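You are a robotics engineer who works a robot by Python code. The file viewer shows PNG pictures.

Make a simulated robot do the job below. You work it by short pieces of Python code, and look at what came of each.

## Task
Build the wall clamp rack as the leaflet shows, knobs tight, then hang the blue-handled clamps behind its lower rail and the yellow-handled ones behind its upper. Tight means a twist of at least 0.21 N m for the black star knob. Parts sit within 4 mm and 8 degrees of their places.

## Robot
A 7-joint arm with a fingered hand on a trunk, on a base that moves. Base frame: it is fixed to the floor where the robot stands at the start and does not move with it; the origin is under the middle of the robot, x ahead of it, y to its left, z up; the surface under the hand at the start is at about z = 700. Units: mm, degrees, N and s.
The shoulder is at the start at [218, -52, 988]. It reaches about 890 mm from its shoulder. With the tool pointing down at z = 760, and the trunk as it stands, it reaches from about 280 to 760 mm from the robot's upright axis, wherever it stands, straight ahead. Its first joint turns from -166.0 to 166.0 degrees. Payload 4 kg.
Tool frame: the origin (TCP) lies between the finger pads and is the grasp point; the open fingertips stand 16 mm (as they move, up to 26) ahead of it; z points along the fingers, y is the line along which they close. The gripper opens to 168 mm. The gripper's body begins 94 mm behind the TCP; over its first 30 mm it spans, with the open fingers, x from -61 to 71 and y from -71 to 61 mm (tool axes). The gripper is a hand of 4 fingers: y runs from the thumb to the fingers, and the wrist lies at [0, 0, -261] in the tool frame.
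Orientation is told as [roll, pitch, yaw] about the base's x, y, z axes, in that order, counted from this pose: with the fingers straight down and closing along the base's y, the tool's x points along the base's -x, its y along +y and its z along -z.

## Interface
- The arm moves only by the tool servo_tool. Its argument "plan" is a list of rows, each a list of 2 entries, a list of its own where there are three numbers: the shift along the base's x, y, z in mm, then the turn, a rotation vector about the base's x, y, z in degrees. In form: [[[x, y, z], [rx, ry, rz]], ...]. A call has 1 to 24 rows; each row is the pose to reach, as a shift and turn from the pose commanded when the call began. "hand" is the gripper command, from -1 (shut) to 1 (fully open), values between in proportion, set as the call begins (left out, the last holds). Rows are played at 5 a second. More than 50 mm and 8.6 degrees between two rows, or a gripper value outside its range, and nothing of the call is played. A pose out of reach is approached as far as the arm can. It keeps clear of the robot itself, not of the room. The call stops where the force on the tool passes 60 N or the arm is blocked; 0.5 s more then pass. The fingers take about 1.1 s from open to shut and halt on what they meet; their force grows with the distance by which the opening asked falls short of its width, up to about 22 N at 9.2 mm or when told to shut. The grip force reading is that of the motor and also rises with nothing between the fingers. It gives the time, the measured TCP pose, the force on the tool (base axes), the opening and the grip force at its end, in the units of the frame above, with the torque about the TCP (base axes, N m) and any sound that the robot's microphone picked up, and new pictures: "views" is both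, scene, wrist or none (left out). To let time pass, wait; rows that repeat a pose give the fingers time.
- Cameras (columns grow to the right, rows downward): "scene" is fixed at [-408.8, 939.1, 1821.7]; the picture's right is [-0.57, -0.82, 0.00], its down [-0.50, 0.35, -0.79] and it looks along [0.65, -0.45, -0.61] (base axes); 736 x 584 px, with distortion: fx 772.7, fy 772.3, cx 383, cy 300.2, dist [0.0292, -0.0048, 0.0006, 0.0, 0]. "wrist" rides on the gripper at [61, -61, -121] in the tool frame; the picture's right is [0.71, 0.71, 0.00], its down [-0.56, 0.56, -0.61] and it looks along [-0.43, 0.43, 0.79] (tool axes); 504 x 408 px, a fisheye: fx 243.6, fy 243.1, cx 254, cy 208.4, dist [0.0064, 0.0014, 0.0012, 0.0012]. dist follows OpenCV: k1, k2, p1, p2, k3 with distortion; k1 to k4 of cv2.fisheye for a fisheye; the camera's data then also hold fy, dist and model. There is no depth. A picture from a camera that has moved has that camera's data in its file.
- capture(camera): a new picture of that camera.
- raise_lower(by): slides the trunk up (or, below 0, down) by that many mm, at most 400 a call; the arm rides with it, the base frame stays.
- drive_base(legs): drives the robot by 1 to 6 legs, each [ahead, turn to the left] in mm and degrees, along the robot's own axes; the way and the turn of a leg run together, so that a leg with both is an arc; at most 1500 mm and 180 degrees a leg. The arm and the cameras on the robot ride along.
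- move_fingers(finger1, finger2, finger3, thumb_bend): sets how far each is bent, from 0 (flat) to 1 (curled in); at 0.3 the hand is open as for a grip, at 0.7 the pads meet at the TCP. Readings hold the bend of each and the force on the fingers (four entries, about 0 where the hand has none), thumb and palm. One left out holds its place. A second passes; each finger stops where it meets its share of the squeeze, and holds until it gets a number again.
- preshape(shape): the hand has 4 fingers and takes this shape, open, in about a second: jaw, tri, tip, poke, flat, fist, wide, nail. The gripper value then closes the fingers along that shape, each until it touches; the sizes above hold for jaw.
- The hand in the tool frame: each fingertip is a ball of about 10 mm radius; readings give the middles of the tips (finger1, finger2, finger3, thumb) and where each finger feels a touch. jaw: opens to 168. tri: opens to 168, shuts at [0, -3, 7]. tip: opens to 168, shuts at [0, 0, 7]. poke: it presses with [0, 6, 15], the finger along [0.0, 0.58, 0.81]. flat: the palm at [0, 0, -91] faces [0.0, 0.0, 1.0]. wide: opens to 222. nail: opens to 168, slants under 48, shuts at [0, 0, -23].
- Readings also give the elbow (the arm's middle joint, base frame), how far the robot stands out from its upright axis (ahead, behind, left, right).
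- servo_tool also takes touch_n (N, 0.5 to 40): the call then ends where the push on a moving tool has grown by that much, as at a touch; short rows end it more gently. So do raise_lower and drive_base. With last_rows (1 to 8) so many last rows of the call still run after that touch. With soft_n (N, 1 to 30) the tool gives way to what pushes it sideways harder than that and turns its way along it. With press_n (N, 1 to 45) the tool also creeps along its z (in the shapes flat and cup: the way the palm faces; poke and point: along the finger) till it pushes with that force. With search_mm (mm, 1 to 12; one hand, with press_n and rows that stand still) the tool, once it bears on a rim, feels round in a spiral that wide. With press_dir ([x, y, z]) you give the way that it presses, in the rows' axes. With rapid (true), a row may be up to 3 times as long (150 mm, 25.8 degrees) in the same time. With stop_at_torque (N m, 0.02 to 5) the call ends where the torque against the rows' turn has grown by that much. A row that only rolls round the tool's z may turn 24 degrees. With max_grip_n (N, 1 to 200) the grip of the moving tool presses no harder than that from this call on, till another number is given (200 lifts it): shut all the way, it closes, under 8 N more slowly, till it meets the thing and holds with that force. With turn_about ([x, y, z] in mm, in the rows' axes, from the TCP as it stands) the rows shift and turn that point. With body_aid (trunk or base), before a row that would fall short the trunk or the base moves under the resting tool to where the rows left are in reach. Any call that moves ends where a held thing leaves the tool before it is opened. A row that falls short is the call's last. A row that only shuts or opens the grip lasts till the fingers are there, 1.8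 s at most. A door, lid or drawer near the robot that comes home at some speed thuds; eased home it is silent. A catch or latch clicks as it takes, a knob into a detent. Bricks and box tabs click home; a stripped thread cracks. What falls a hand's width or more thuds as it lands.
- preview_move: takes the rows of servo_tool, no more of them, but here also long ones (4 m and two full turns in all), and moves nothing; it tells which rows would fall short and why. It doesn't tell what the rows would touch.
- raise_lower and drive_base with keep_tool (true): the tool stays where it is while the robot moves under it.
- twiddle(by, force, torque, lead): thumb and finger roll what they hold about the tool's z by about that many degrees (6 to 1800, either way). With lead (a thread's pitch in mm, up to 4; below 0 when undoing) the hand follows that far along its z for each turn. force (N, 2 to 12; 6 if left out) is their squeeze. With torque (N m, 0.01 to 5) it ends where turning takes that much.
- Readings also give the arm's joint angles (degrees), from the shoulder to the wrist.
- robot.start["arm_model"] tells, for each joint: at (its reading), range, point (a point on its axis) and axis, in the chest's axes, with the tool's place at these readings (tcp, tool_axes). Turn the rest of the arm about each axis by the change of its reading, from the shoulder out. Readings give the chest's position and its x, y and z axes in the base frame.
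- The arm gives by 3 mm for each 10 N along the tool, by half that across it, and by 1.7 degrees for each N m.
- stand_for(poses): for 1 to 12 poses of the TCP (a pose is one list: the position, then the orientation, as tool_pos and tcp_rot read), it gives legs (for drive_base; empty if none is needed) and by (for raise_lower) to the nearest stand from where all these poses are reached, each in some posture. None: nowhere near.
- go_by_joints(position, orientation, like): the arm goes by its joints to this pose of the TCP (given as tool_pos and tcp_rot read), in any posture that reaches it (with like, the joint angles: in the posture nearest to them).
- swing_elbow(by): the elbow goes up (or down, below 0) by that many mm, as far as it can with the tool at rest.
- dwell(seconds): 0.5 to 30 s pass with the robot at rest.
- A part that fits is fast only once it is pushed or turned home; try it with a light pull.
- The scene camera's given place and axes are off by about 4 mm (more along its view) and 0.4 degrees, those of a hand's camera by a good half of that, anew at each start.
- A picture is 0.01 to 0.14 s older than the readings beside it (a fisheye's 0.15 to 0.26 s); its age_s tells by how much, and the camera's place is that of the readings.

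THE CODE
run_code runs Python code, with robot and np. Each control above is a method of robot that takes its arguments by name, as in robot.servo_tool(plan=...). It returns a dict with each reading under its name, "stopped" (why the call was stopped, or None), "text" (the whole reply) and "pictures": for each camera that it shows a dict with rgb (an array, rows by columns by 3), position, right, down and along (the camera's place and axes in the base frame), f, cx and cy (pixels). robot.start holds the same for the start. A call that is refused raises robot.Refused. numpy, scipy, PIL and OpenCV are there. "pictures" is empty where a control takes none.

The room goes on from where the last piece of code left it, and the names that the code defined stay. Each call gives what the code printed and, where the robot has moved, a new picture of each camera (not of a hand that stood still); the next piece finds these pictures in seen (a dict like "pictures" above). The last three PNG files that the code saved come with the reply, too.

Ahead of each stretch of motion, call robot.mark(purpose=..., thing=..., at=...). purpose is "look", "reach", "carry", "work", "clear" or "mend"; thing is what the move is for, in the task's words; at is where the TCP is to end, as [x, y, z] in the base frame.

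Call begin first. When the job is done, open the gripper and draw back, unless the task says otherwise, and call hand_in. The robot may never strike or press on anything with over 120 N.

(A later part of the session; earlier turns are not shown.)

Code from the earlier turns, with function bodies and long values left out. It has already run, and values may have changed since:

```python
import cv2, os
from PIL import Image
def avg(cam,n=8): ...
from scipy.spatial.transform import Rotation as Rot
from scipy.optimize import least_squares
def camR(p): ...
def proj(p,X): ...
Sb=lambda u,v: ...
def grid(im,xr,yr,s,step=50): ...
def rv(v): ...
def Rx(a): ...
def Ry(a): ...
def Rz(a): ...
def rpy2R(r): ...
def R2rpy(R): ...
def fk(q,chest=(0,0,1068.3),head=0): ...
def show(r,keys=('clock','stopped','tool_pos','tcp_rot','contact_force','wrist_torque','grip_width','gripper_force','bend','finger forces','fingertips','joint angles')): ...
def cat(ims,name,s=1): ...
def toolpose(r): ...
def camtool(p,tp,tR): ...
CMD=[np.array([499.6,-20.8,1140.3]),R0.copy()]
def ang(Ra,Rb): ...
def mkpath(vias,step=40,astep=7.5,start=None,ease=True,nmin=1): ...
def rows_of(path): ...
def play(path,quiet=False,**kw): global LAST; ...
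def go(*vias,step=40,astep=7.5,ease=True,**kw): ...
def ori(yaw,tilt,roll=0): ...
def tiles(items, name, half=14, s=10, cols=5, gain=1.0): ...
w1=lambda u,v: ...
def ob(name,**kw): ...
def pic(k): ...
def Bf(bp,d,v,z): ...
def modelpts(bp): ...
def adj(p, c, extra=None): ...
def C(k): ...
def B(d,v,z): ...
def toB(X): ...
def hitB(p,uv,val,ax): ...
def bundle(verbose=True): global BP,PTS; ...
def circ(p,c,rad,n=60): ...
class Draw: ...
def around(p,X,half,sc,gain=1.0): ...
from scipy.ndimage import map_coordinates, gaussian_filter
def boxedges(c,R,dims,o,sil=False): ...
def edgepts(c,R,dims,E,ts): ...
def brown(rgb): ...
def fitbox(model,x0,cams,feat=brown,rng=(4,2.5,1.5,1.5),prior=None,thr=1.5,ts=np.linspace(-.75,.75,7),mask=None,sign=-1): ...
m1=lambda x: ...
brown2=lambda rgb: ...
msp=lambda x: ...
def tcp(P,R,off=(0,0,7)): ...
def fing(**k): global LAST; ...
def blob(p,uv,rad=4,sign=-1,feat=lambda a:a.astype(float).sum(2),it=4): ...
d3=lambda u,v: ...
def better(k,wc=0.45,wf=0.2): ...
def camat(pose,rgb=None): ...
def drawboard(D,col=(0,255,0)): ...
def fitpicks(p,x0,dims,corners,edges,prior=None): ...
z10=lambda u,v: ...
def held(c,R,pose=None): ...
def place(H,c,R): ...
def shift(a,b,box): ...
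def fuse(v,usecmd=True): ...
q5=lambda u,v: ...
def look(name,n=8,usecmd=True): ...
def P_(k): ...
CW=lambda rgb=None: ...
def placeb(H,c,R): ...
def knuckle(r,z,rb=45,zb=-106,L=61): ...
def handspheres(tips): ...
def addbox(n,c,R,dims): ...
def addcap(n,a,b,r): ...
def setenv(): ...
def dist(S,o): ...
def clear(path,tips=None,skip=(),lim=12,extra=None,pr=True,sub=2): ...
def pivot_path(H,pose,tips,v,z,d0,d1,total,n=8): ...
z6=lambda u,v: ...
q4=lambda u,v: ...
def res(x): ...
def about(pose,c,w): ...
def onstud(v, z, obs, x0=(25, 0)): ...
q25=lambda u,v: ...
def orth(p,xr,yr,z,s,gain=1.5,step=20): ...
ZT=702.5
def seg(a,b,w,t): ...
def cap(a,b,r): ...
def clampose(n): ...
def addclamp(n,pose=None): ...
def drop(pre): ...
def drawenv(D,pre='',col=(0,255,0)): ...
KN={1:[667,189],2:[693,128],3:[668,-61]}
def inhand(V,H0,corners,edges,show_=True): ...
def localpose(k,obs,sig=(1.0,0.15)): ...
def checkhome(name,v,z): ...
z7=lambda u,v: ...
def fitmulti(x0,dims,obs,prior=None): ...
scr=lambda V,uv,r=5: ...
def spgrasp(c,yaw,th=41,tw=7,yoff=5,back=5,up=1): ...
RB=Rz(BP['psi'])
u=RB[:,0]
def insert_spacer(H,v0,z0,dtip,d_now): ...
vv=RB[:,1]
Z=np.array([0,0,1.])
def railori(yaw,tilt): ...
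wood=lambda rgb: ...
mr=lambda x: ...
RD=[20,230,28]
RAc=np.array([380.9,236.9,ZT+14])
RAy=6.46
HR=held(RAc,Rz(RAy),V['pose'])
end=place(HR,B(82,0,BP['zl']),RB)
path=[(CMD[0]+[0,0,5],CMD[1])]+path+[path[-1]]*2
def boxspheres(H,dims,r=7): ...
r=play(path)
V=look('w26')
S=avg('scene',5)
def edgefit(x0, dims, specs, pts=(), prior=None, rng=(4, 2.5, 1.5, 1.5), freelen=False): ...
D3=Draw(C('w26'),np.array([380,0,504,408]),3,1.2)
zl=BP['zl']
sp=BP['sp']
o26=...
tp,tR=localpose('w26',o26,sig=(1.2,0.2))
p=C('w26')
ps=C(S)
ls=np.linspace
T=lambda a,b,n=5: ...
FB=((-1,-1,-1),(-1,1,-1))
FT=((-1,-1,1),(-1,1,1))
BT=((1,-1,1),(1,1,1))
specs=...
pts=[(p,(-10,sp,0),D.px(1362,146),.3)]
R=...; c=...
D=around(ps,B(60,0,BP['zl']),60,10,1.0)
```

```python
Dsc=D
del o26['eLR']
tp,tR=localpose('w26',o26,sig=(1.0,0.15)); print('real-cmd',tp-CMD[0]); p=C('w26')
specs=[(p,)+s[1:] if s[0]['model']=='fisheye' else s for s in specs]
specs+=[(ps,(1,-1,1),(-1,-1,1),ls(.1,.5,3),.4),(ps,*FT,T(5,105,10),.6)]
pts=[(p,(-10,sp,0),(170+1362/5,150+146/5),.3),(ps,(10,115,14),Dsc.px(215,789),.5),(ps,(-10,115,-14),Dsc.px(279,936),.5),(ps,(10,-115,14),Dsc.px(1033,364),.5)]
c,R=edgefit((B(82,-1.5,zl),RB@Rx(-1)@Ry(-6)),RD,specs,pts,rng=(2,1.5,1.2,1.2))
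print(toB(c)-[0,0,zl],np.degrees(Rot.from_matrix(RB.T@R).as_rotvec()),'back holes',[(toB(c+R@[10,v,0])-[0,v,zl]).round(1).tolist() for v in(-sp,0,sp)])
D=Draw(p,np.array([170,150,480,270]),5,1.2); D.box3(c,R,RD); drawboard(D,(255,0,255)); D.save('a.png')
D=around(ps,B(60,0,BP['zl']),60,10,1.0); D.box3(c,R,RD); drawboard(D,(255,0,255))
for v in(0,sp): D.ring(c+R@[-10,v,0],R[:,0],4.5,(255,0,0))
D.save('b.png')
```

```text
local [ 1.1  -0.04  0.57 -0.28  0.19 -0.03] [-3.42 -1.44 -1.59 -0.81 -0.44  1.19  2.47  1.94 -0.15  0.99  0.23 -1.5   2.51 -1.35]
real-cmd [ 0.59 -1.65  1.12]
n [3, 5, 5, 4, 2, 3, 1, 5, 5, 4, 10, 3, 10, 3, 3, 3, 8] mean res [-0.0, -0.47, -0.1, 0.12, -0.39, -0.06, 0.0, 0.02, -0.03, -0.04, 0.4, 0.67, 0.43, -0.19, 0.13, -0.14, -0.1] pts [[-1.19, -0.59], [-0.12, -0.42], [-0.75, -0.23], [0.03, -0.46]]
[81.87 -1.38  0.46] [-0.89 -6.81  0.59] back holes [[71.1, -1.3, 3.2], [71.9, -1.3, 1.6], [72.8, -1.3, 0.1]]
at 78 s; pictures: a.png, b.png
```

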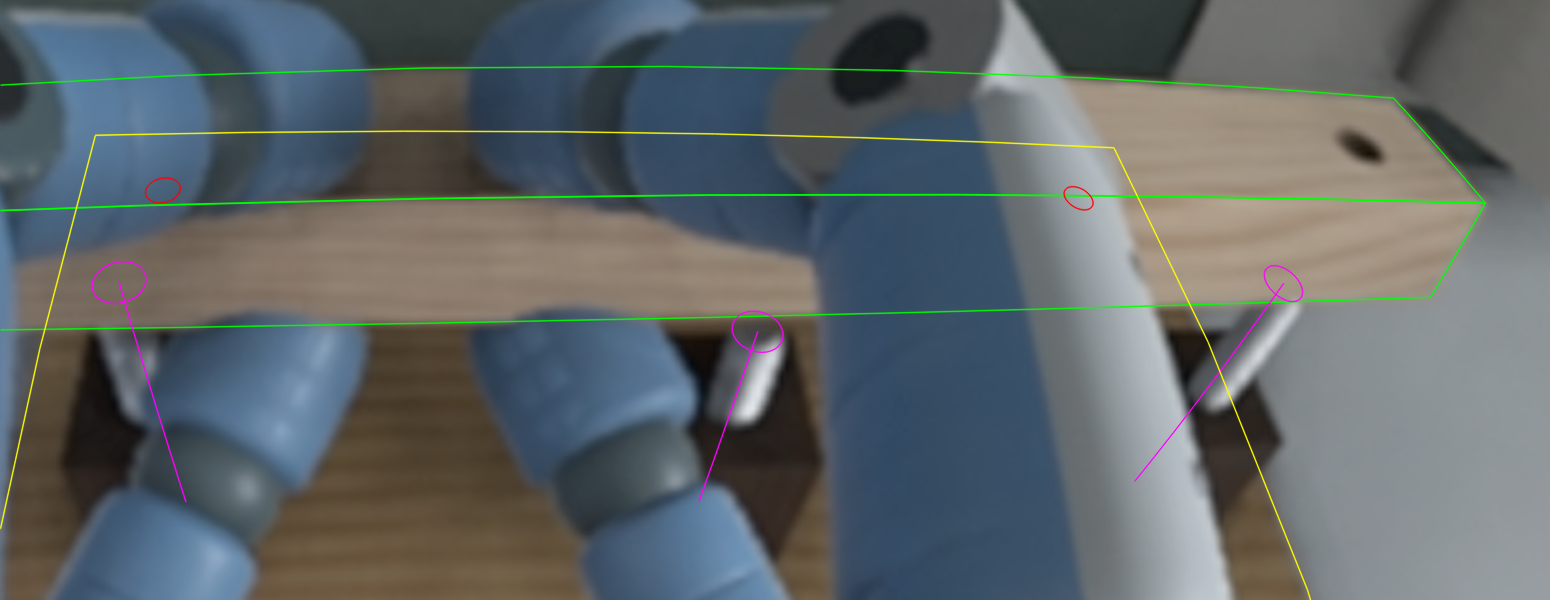

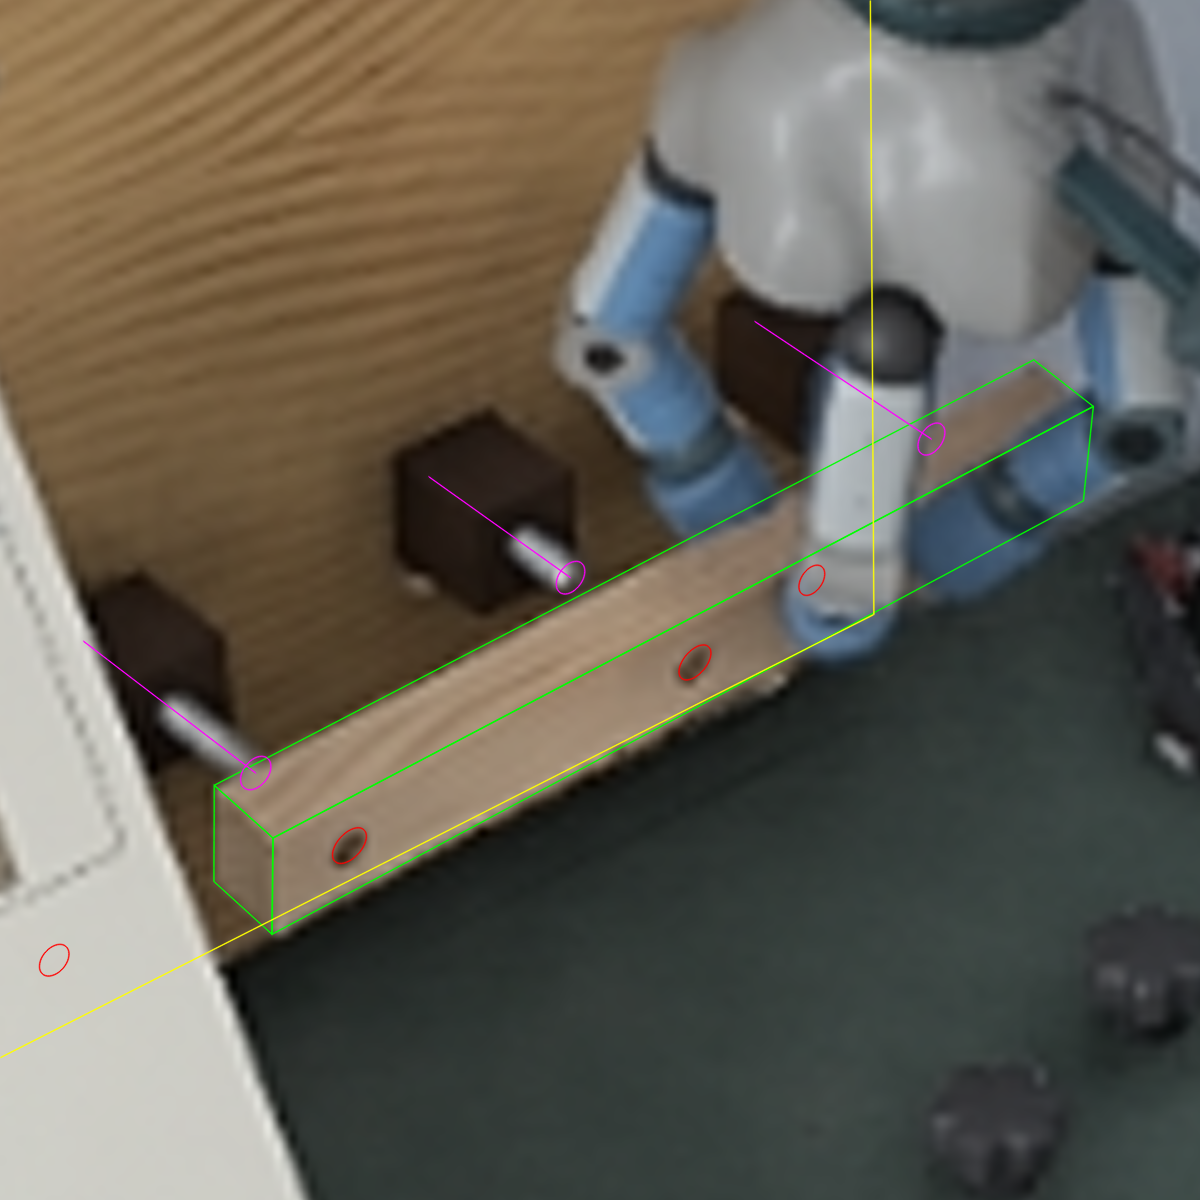

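```python
HR=held(c,R,(tp,tR)); print(HR[0])
f=fk(V['q'],V['chest']); pts_,ax_=f[2],f[3]
D=around(ps,pts_[5],70,8,1.3)
for s_ in(-1,1): D.ring(pts_[5]+ax_[5]*30*s_,ax_[5],34)
D.ring(pts_[4]+ax_[4]*35,ax_[4],38,(255,0,0)); D.ring(pts_[4]-ax_[4]*35,ax_[4],38,(255,0,0)); D.ball(pts_[3],55,(255,255,0)); drawboard(D,(255,0,255)); D.save('a.png')
```

```text
[35.51 32.96 11.76]
at 78 s; pictures: a.png
```

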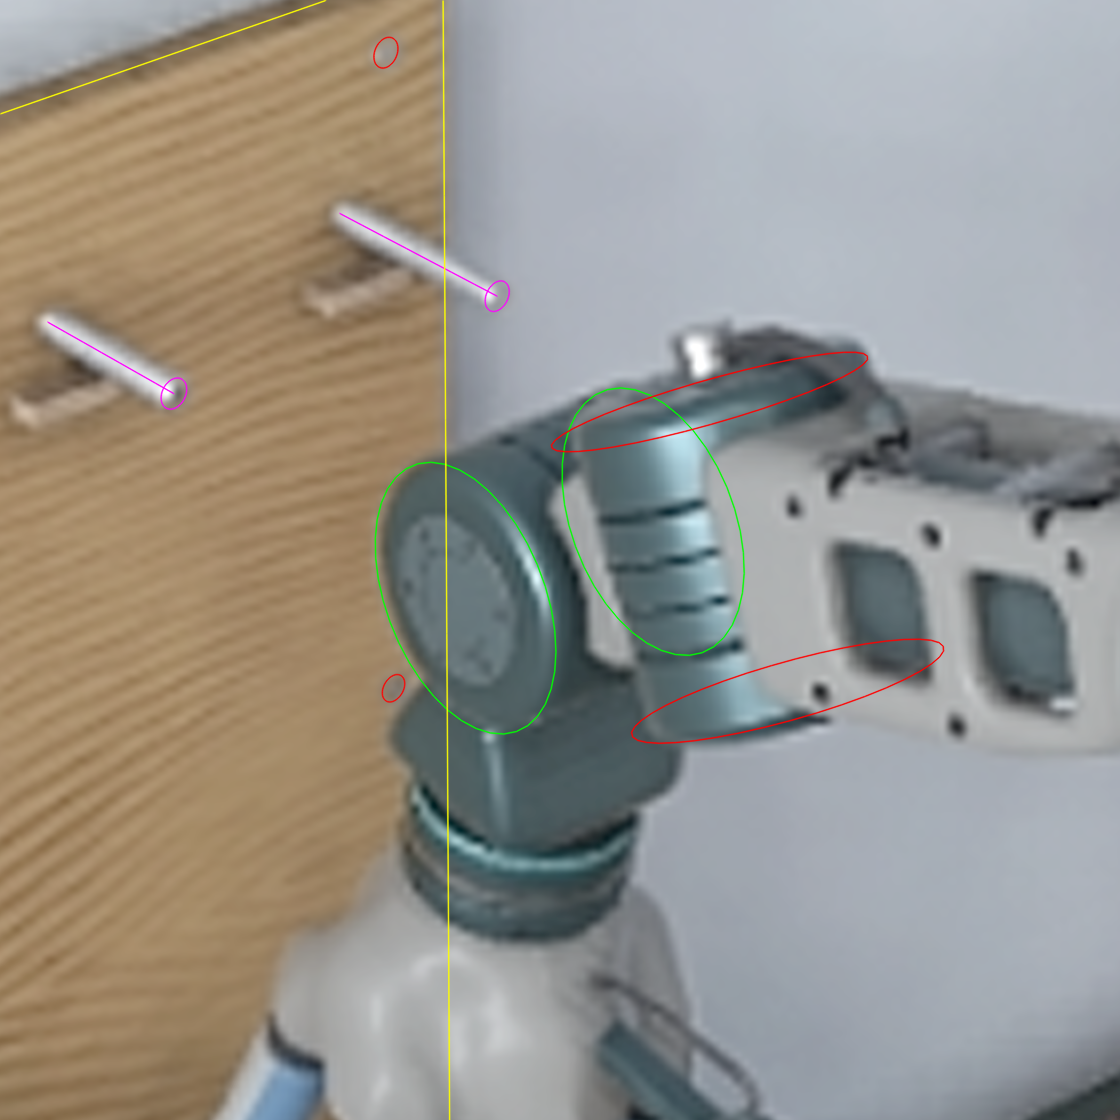

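```python
BIAS=(tp-CMD[0])
_hs=handspheres
def handspheres(tips):
    S,N=_hs(tips); S[-1,3]=42; return S,N
path=[placeb(HR,B(d,0,zl),RB@Ry(-a)) for d,a in((81,5),(79,2.5),(77,2.3),(74,2.3),(71,2.3),(68,2.3),(64,2.3),(60,2.5),(56,3),(52,3.5),(48,4),(45,4),(43,4),(41.5,4),(40,4))]
clear(path[:-1],extra=None)
robot.mark(purpose='carry',thing='lower rail onto the lower studs',at=path[-2][0].tolist())
r=play(path,touch_n=7); print(r.get('touch'))
V=look('w27',usecmd=False); p=C('w27'); tp,tR=P_('w27'); print('rail by hand',toB(tp+tR@HR[0])-[0,0,zl])
D=Draw(p,np.array([170,150,480,270]),5,1.2); D.box3(tp+tR@HR[0],tR@HR[1],RD); drawboard(D,(255,0,255)); D.save('a.png')
S=avg('scene',5); D=around(C(S),B(42,0,BP['zl']),60,10,1.0); D.box3(B(41.5,0,zl),RB,RD); D.save('b.png')
```

```text
clear {'S1': (1.1, 'f2d', 9), 'S2': (1.8, 'f3d', 9), 'board': (-1.7, 'f2k', 13)}
!! resync; aim was [784.43 184.33 831.72] [  6.95  -6.04 -39.58] | clock: 81.8
clock=81.8; stopped=stopped in row 15: the force on the tool changed by as much as was asked; the commanded pose now lies on the row's line, as far along as the tool got; tool_pos=[780.1, 183.5, 833.0]; tcp_rot=[7.0, -5.9, -39.6]; contact_force=[-2.8, -0.6, 0.2]; wrist_torque=[0.05, -0.18, 0.05]; grip_width=30.3; gripper_force=22.2; bend=[0.64, 0.64, 0.63, 0.63]; finger forces=[24.7, 28.3, 24.7, 0.0, 25.2, 0.1]; fingertips=[[22.3, -0.2, 5.8], [-0.5, 23.2, 6.0], [-24.0, -0.6, 4.8], [-0.5, -20.5, 6.5]]; joint angles=[-30.8, 21.2, 69.4, 35.3, -0.2, 66.1, -41.0]
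[[17.8, 3.8, 6.0], [3.9, 19.4, 5.4], [-20.7, -4.1, 4.6], [-4.1, -16.9, 5.7]]
rail by hand [44.58  1.33 -0.34]
at 82 s; pictures: scene, wrist, a.png, b.png
```

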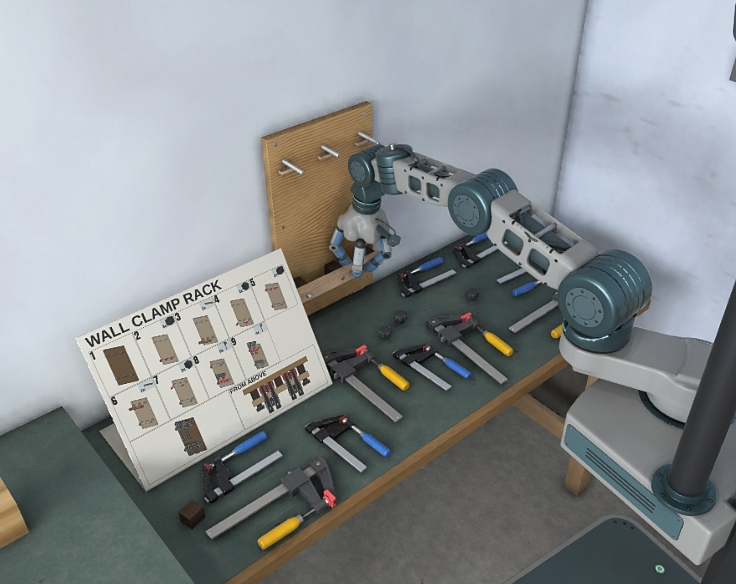

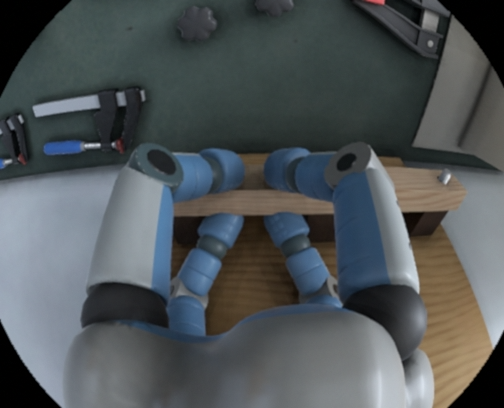

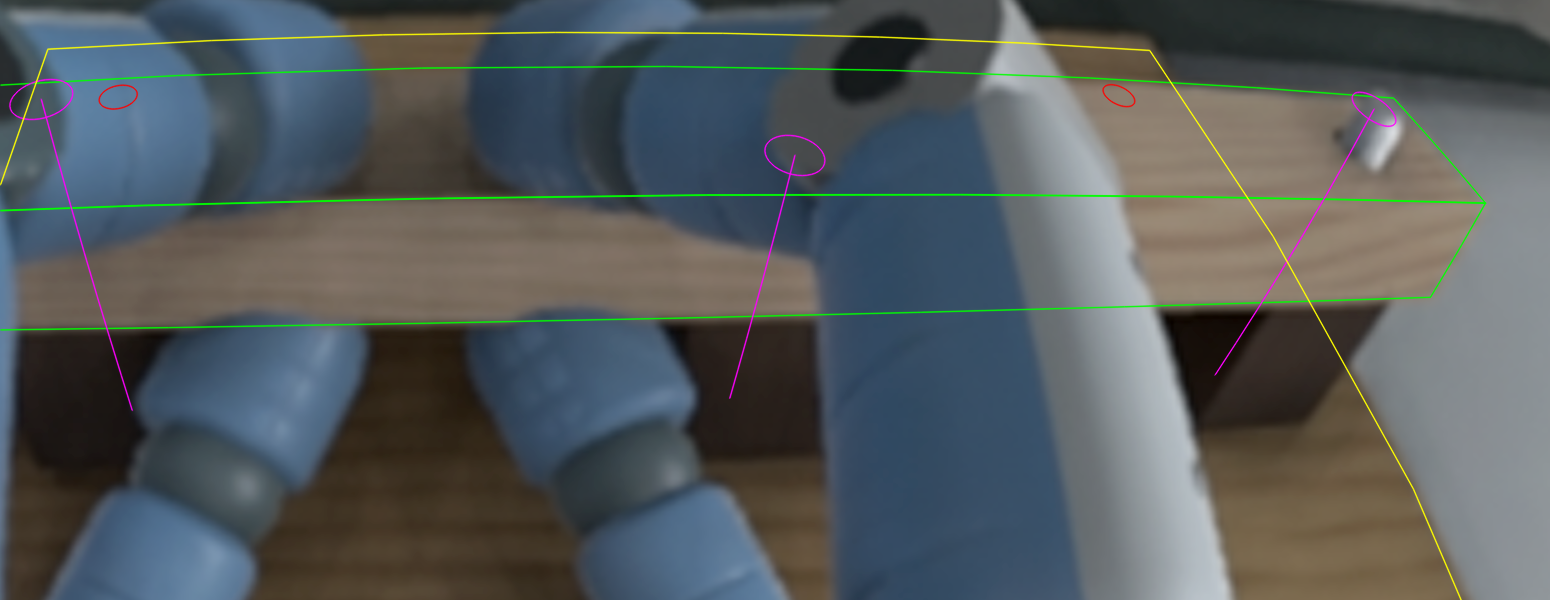

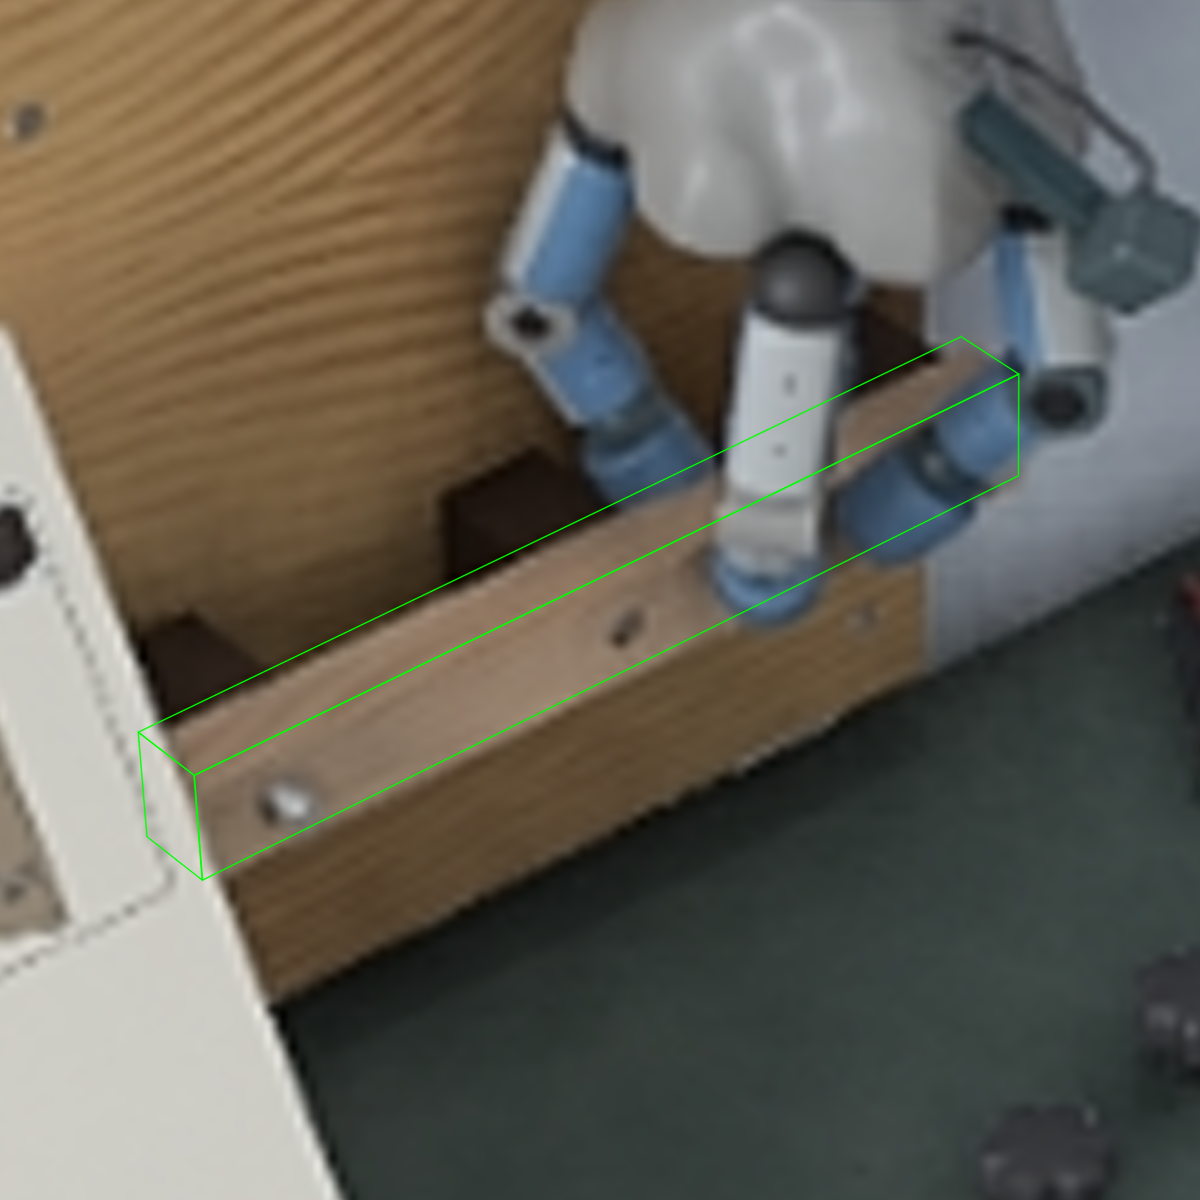

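```python
m=CMD[0]+CMD[1]@np.array([0,0,6]); st=(CMD[0].copy(),CMD[1].copy()); path=[]
for a,k in((3,-1),(6,-1),(9,0),(10,1.5),(10,3),(10,4.5),(10,6),(10,7.5)):
    p_,R_=about(st,m,-a*vv); path.append((p_+u*k-vv*0.8,R_))
T28=[[28,0,7],[0,28,7],[-28,0,7],[0,-28,7]]; clear(path[:6],T28)
robot.mark(purpose='work',thing='lower rail, press home',at=path[5][0].tolist())
r=play(path,hand=-0.58,touch_n=6); print(r.get('touch'))
V=look('w28',usecmd=False); p=C('w28')
D=Draw(p,np.array([170,150,480,270]),5,1.2); D.box3(B(41.5,0,zl),RB,RD); drawboard(D,(255,0,255)); D.save('a.png')
S=avg('scene',5); D=around(C(S),B(42,0,BP['zl']),60,10,1.0); D.box3(B(41.5,0,zl),RB,RD); D.save('b.png')
```

```text
clear {'board': (4.7, 'f2k', 0), 'S1': (0.5, 'f2d', 0), 'S2': (-0.9, 'f3d', 0), 'studLR': (9.9, 'f4d', 5)}
!! resync; aim was [786.63 183.44 832.74] [ 14.37 -12.77 -40.8 ] | clock: 83.8
clock=83.8; stopped=stopped in row 8: the force on the tool changed by as much as was asked; the commanded pose now lies on the row's line, as far along as the tool got; tool_pos=[781.1, 182.3, 832.4]; tcp_rot=[13.5, -12.4, -40.9]; contact_force=[-2.6, 0.4, 1.0]; wrist_torque=[-0.05, 0.07, 0.03]; grip_width=37.5; gripper_force=0.0; bend=[0.63, 0.62, 0.62, 0.62]; finger forces=[3.9, 2.2, 2.2, 0.0, 3.5, 0.0]; fingertips=[[24.8, 0.2, 5.9], [-0.3, 25.8, 5.8], [-27.2, 0.8, 5.6], [0.4, -25.2, 5.7]]; joint angles=[-43.8, 37.7, 61.3, 52.9, -0.7, 47.6, -43.9]
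[[19.9, 5.1, 8.2], [5.0, 21.1, 4.4], [-21.6, -5.2, 3.3], [-4.9, -19.8, 7.1]]
at 84 s; pictures: scene, wrist, a.png, b.png
```

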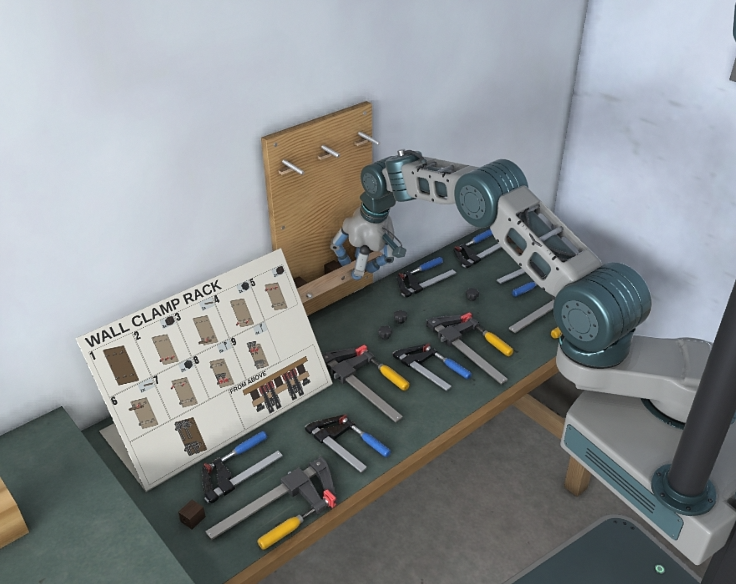

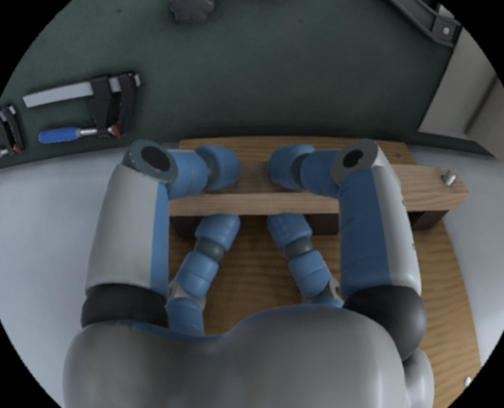

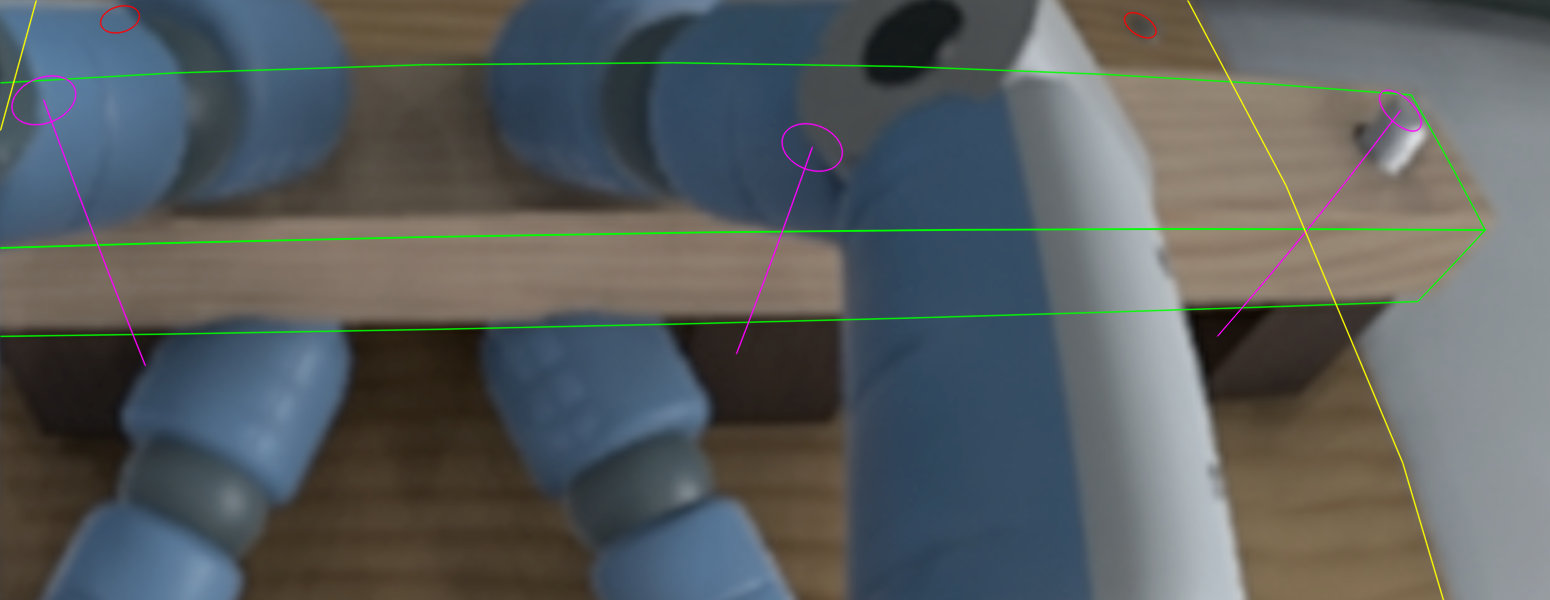

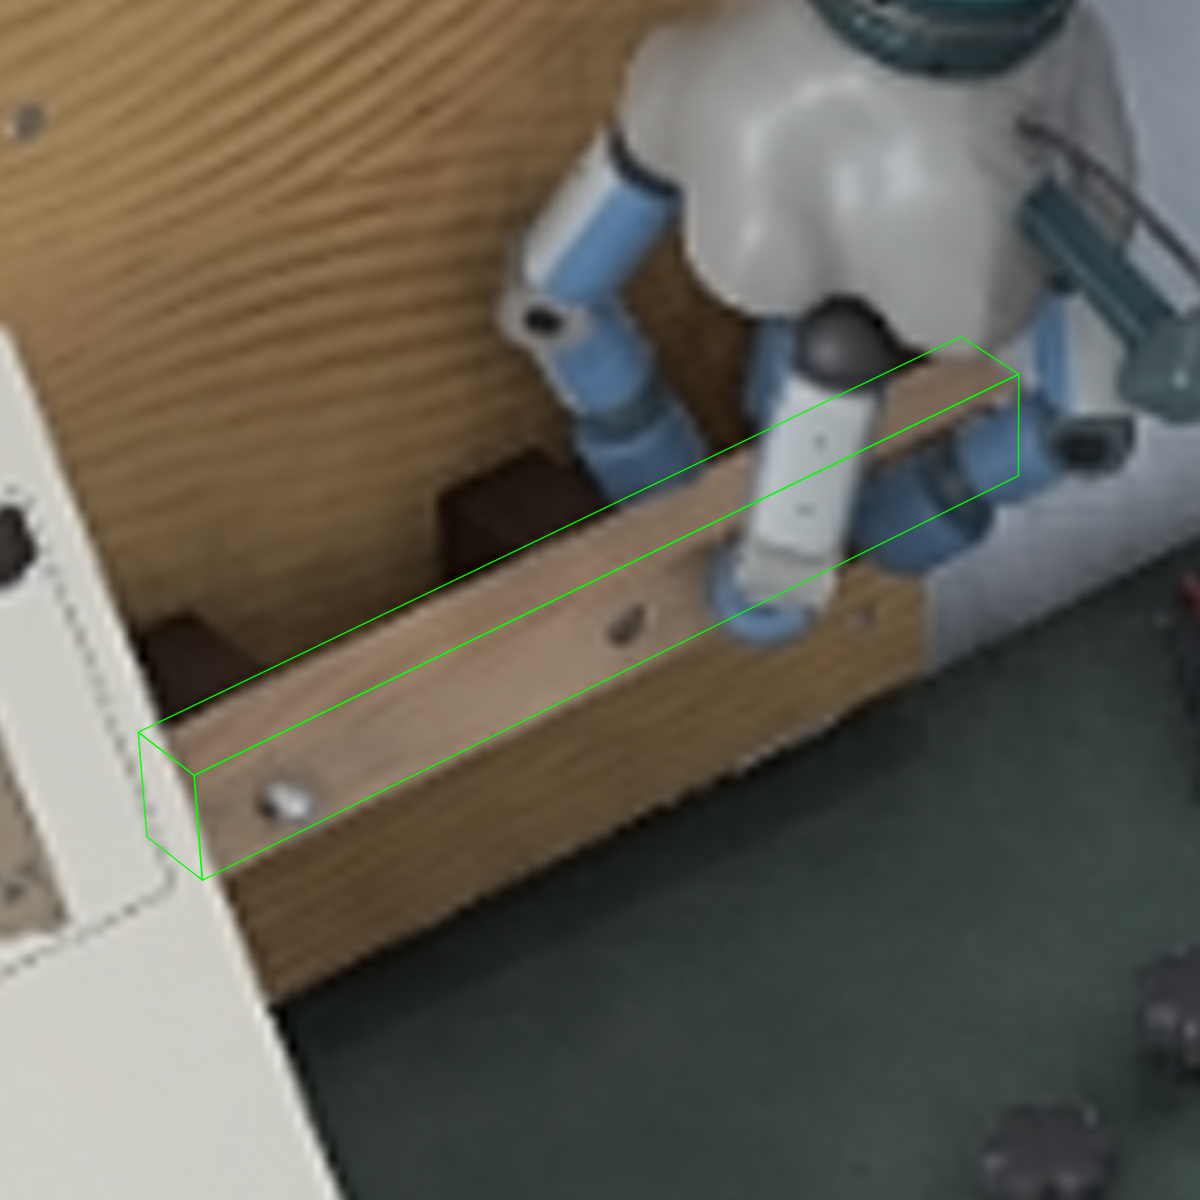

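```python
addbox('RL',B(42,0,zl),RB,RD)
def drawknob(D,c,ax,col=(0,255,0),dims=(16,8,12,23)):
    ax=np.array(ax,float); D.ring(c,ax,dims[1],col); D.ring(c+ax*dims[2],ax,dims[0],col); D.ring(c+ax*dims[3],ax,dims[0],col)
ims=[]
for k,n in(('w19',3),('w2',3),('w3',3),('w4',1),('w13',2),('w13',1),('w26',2),('w26',1)):
    c=np.r_[KN[n],ZT]; D=around(C(k),c+[0,0,14],40 if k in('w2','w3') else 30,4.5 if k in('w2','w3') else 6,1.8); drawknob(D,c,Z); ims.append(D.im)
Image.fromarray(np.vstack([np.hstack(ims[:4]),np.hstack(ims[4:])])).save('a.png')
```

```text
at 84 s; pictures: a.png
```

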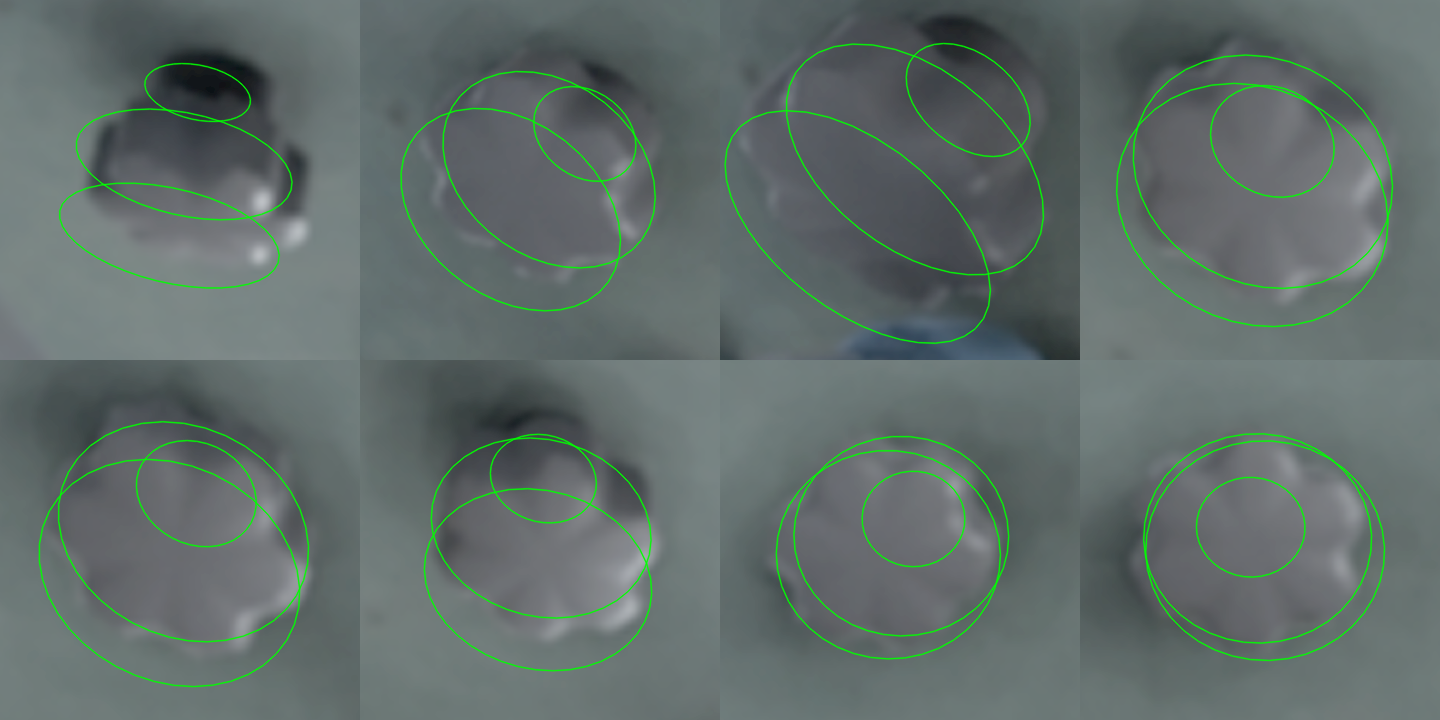

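```python
T31=[[31,0,7],[0,31,7],[-31,0,7],[0,-31,7]]
Rk=ori(BP['psi']+45,0); k2=np.array([692,127,ZT+16])
robot.mark(purpose='clear',thing='lower rail',at=(CMD[0]+45*Z).tolist())
pre=tcp(k2+[0,0,45],Rk)
path=[(CMD[0]-u*1.2+Z*1,CMD[1])]; st=path[0]
path+=mkpath([(st[0]+Z*22-u*3,st[1]),(st[0]+Z*42-u*35,railori(6.5,14)),(B(135,-75,835),ori(20,3)),pre],start=st,step=35); path+=[path[-1]]
clear(path[:3],T28); clear(path[3:],T31); print(len(path),robot.preview_move(plan=rows_of(path))['text'][:60])
r=play(path,hand=-0.5)
robot.mark(purpose='reach',thing='first star knob',at=tcp(k2,Rk)[0].tolist())
V=look('w29'); p=C('w29')
def knobfit(cams,x0,shape=None,ax=Z,fix=None):
    from scipy.optimize import minimize
    t=np.linspace(0,2*np.pi,24,endpoint=False); ring=np.stack([np.cos(t),np.sin(t),0*t],1); dat=[]
    for cam in cams:
        u0,v0=proj(cam,[x0[0],x0[1],ZT+12])[0]; hw=int(np.linalg.norm(proj(cam,np.array([x0[0],x0[1],ZT+12])+26*camR(cam)[0])[0]-[u0,v0]))+2
        box=np.array([u0-hw,v0-hw,u0+hw,v0+hw]); sc=120/hw; im=Draw(cam,box,sc).im.astype(float)
        f=((im[...,0]+im[...,2])/2-im[...,1])/(im.mean(2)+15); bg=np.median(np.r_[f[0],f[-1],f[:,0],f[:,-1]]); fg=np.median(f[105:135,105:135]); dat.append((cam,box,sc,np.clip((f-bg)/(fg-bg),0,1)*2-1))
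    def cost(x):
        h1,h2,rs,rb=shape or x[2:]; c=np.array([x[0],x[1],ZT]); e=0
        for cam,box,sc,f in dat:
            m=np.zeros(f.shape,np.uint8)
            for P in(np.r_[c+ring*rs+Z*h1,c+ring*rs+Z*(h2-2),c+ring*(rs-2)+Z*h2],np.r_[c+ring*rb,c+ring*rb+Z*h1]):
                cv2.fillConvexPoly(m,cv2.convexHull(np.round((proj(cam,P)-box[:2])*sc*16).astype(np.int32)),255,cv2.LINE_AA,4)
            e-=(m/255.*f).mean()
        return e
    x=np.array(x0[:2] if shape else x0,float)
    s=minimize(cost,x,method='Nelder-Mead',options=dict(initial_simplex=np.vstack([x,x+np.eye(len(x))*1.5]),xatol=.03,fatol=1e-5)); return s.x
print(knobfit([C(k) for k in('w19','w2','w1','w3')],[667,-61,10,21,15.5,8]))
xk=knobfit([C(k) for k in('w29','w13','w26','w1')],[692,127,10,21,15.5,8]); print(xk)
D=Draw(p,np.array([0,0,504,408]),2.5,1.5); drawknob(D,np.r_[xk[:2],ZT],Z,dims=(xk[4],xk[5],xk[2],xk[3])); D.box3(B(41.5,0,zl),RB,RD); D.save('a.png')
S=avg('scene',5); D=around(C(S),B(42,0,BP['zl']),60,10,1.0); D.box3(B(41.5,0,zl),RB,RD); D.save('b.png')
```

```text
clear {'board': (9.5, 'f2k', 0), 'studLR': (10.7, 'f4d', 0), 'S1': (1.7, 'f2d', 0), 'S2': (-0.7, 'f3d', 0), 'RL': (-3.1, 'f3t', 0)}
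clear {}
17 every row is in reach
fingertips at the last pose, as now be
clock=87.5; stopped=None; tool_pos=[692.4, 127.2, 771.6]; tcp_rot=[0.7, 0.0, 51.9]; contact_force=[-0.4, -0.3, -0.3]; wrist_torque=[-0.02, -0.02, -0.02]; grip_width=41.9; gripper_force=0.0; bend=[0.6, 0.6, 0.6, 0.6]; finger forces=[0.0, 0.1, 0.0, 0.0, 0.0, 0.1]; fingertips=[[30.0, -0.8, 6.8], [-0.5, 29.7, 6.9], [-30.4, 0.0, 5.6], [-0.1, -30.0, 7.6]]; joint angles=[-36.9, 34.1, 61.5, 63.3, -0.9, 55.7, -138.3]
  err [0.4 0.2 1.1] [0.43 0.55 0.38]
[664.56 -62.26  12.16  21.17  15.44   8.84]
[693.03 126.66  10.66  18.57  15.88   8.78]
at 88 s; pictures: scene, wrist, a.png, b.png
```

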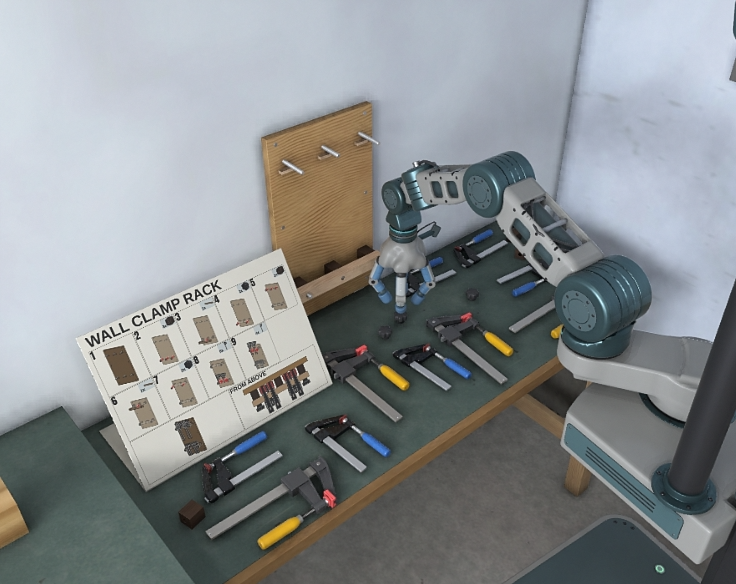

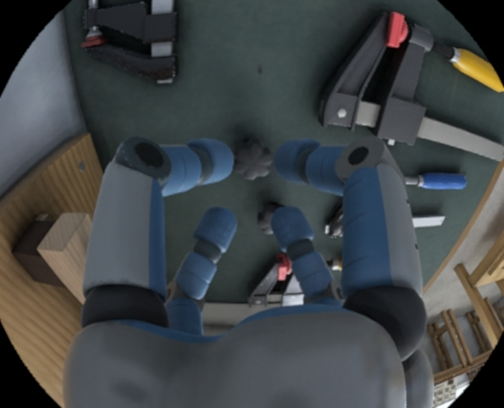

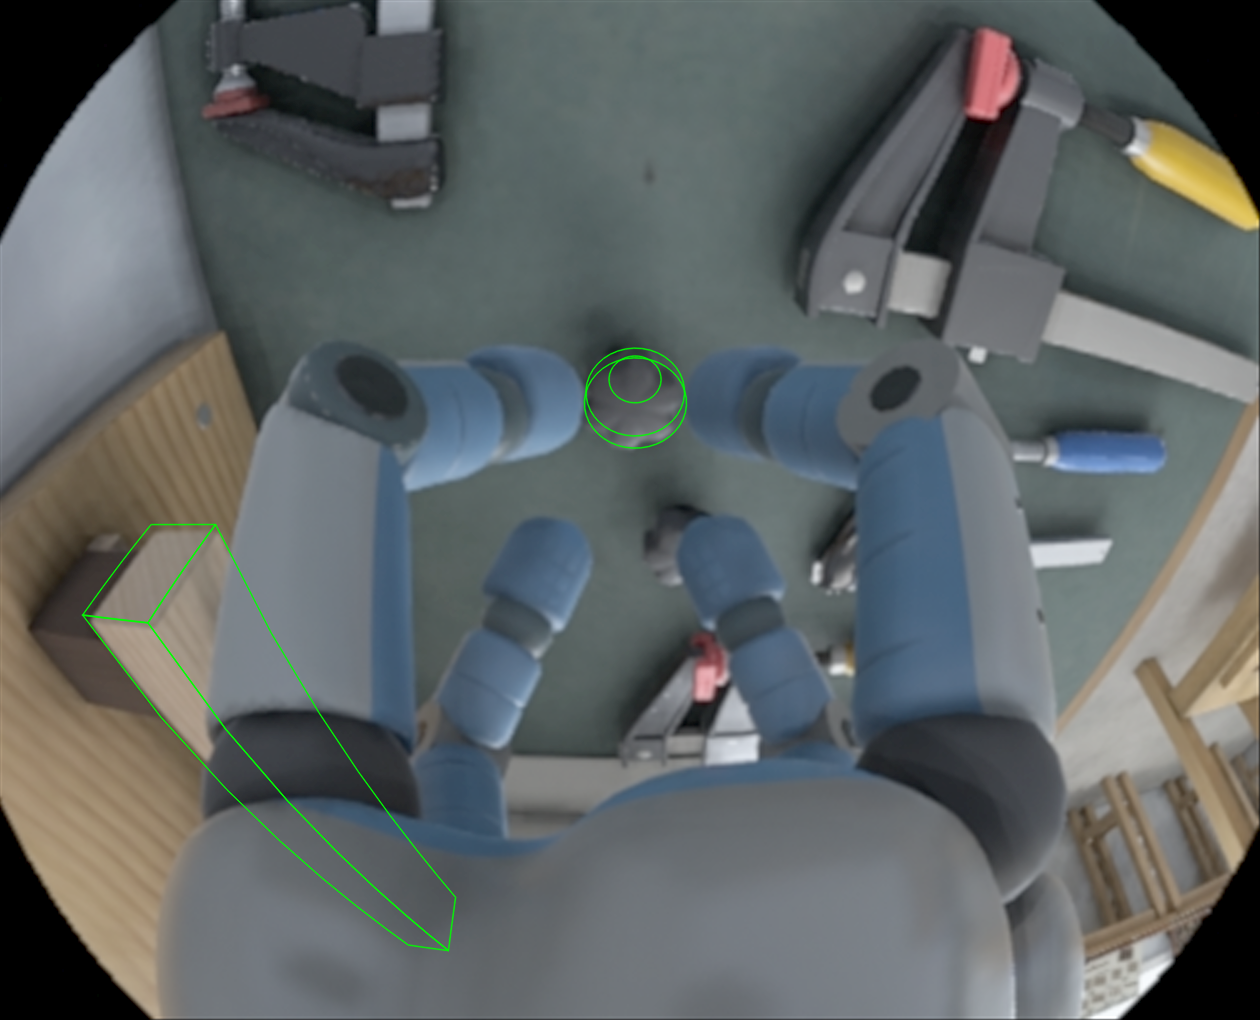

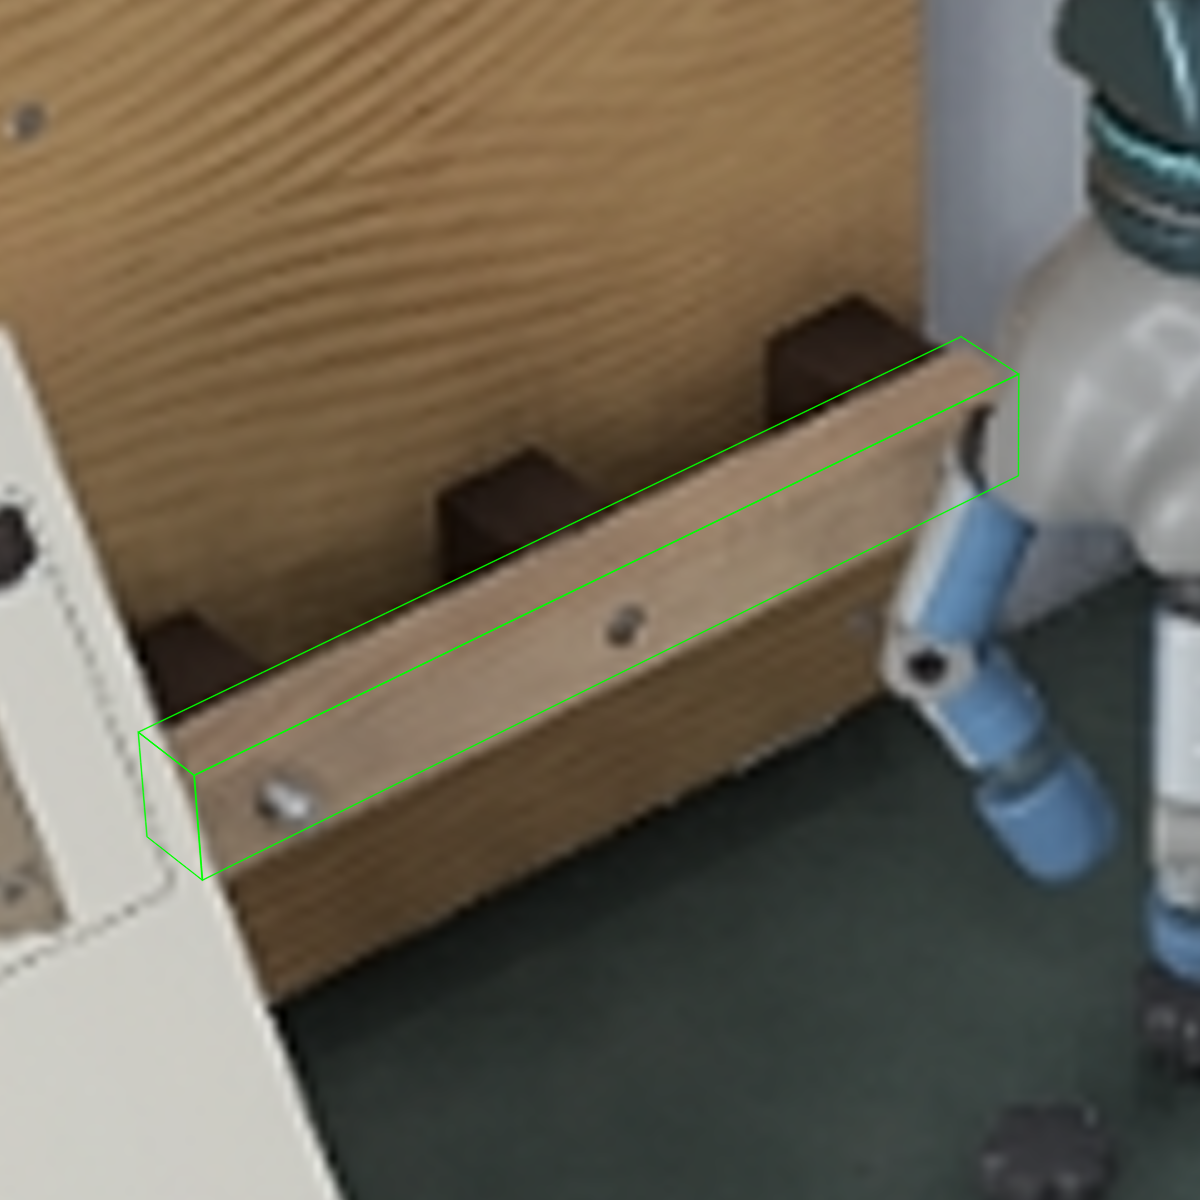

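```python
k2=np.array([692.8,126.6,ZT+15.2]); G=tcp(k2,Rk); drop('K2')
r=go(G,step=25)
r=play([G]*2,hand=-1,max_grip_n=12); print(r.get('touch'))
V=look('w30'); tp,tR=V['pose']; print(tR.T@(np.r_[xk[:2],ZT]-tp))
D=Draw(C('w30'),np.array([205,140,305,230]),10,2.0); drawknob(D,np.r_[xk[:2],ZT],Z,dims=(16,8.8,11,20.5)); D.save('a.png')
```

```text
clock=88.5; stopped=None; tool_pos=[692.3, 126.9, 723.7]; tcp_rot=[0.8, -0.1, 51.8]; contact_force=[0.1, 0.4, -0.3]; wrist_torque=[0.01, -0.02, -0.02]; grip_width=41.9; gripper_force=0.0; bend=[0.6, 0.6, 0.6, 0.6]; finger forces=[0.0, 0.0, 0.0, 0.0, 0.1, 0.0]; fingertips=[[30.0, -0.8, 6.8], [-0.5, 29.7, 6.9], [-30.4, 0.0, 5.6], [-0.1, -30.0, 7.6]]; joint angles=[-36.8, 34.1, 68.1, 60.5, -0.9, 52.0, -138.3]
  err [-0.5  0.3 -1. ] [0.57 0.57 0.28]
clock=89.8; stopped=None; tool_pos=[692.2, 126.7, 724.1]; tcp_rot=[0.8, -0.1, 51.7]; contact_force=[0.1, 0.3, -0.1]; wrist_torque=[0.03, -0.04, 0.03]; grip_width=25.8; gripper_force=8.3; bend=[0.65, 0.64, 0.64, 0.64]; finger forces=[7.1, 7.8, 7.0, 0.0, 8.1, 0.0]; fingertips=[[19.7, 0.5, 5.5], [-0.6, 22.3, 6.9], [-22.6, -0.6, 6.4], [-0.4, -20.3, 5.7]]; joint angles=[-36.9, 34.2, 68.0, 60.7, -0.9, 52.0, -138.3]
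  err [-0.6  0.1 -0.6] [0.58 0.56 0.18]
[[13.2, 1.4, 6.0], [-0.9, 15.7, 6.4], [-15.8, -1.3, 6.4], [0.9, -14.4, 6.2]]
[-0.83 -0.96 21.69]
at 90 s; pictures: scene, wrist, a.png
```

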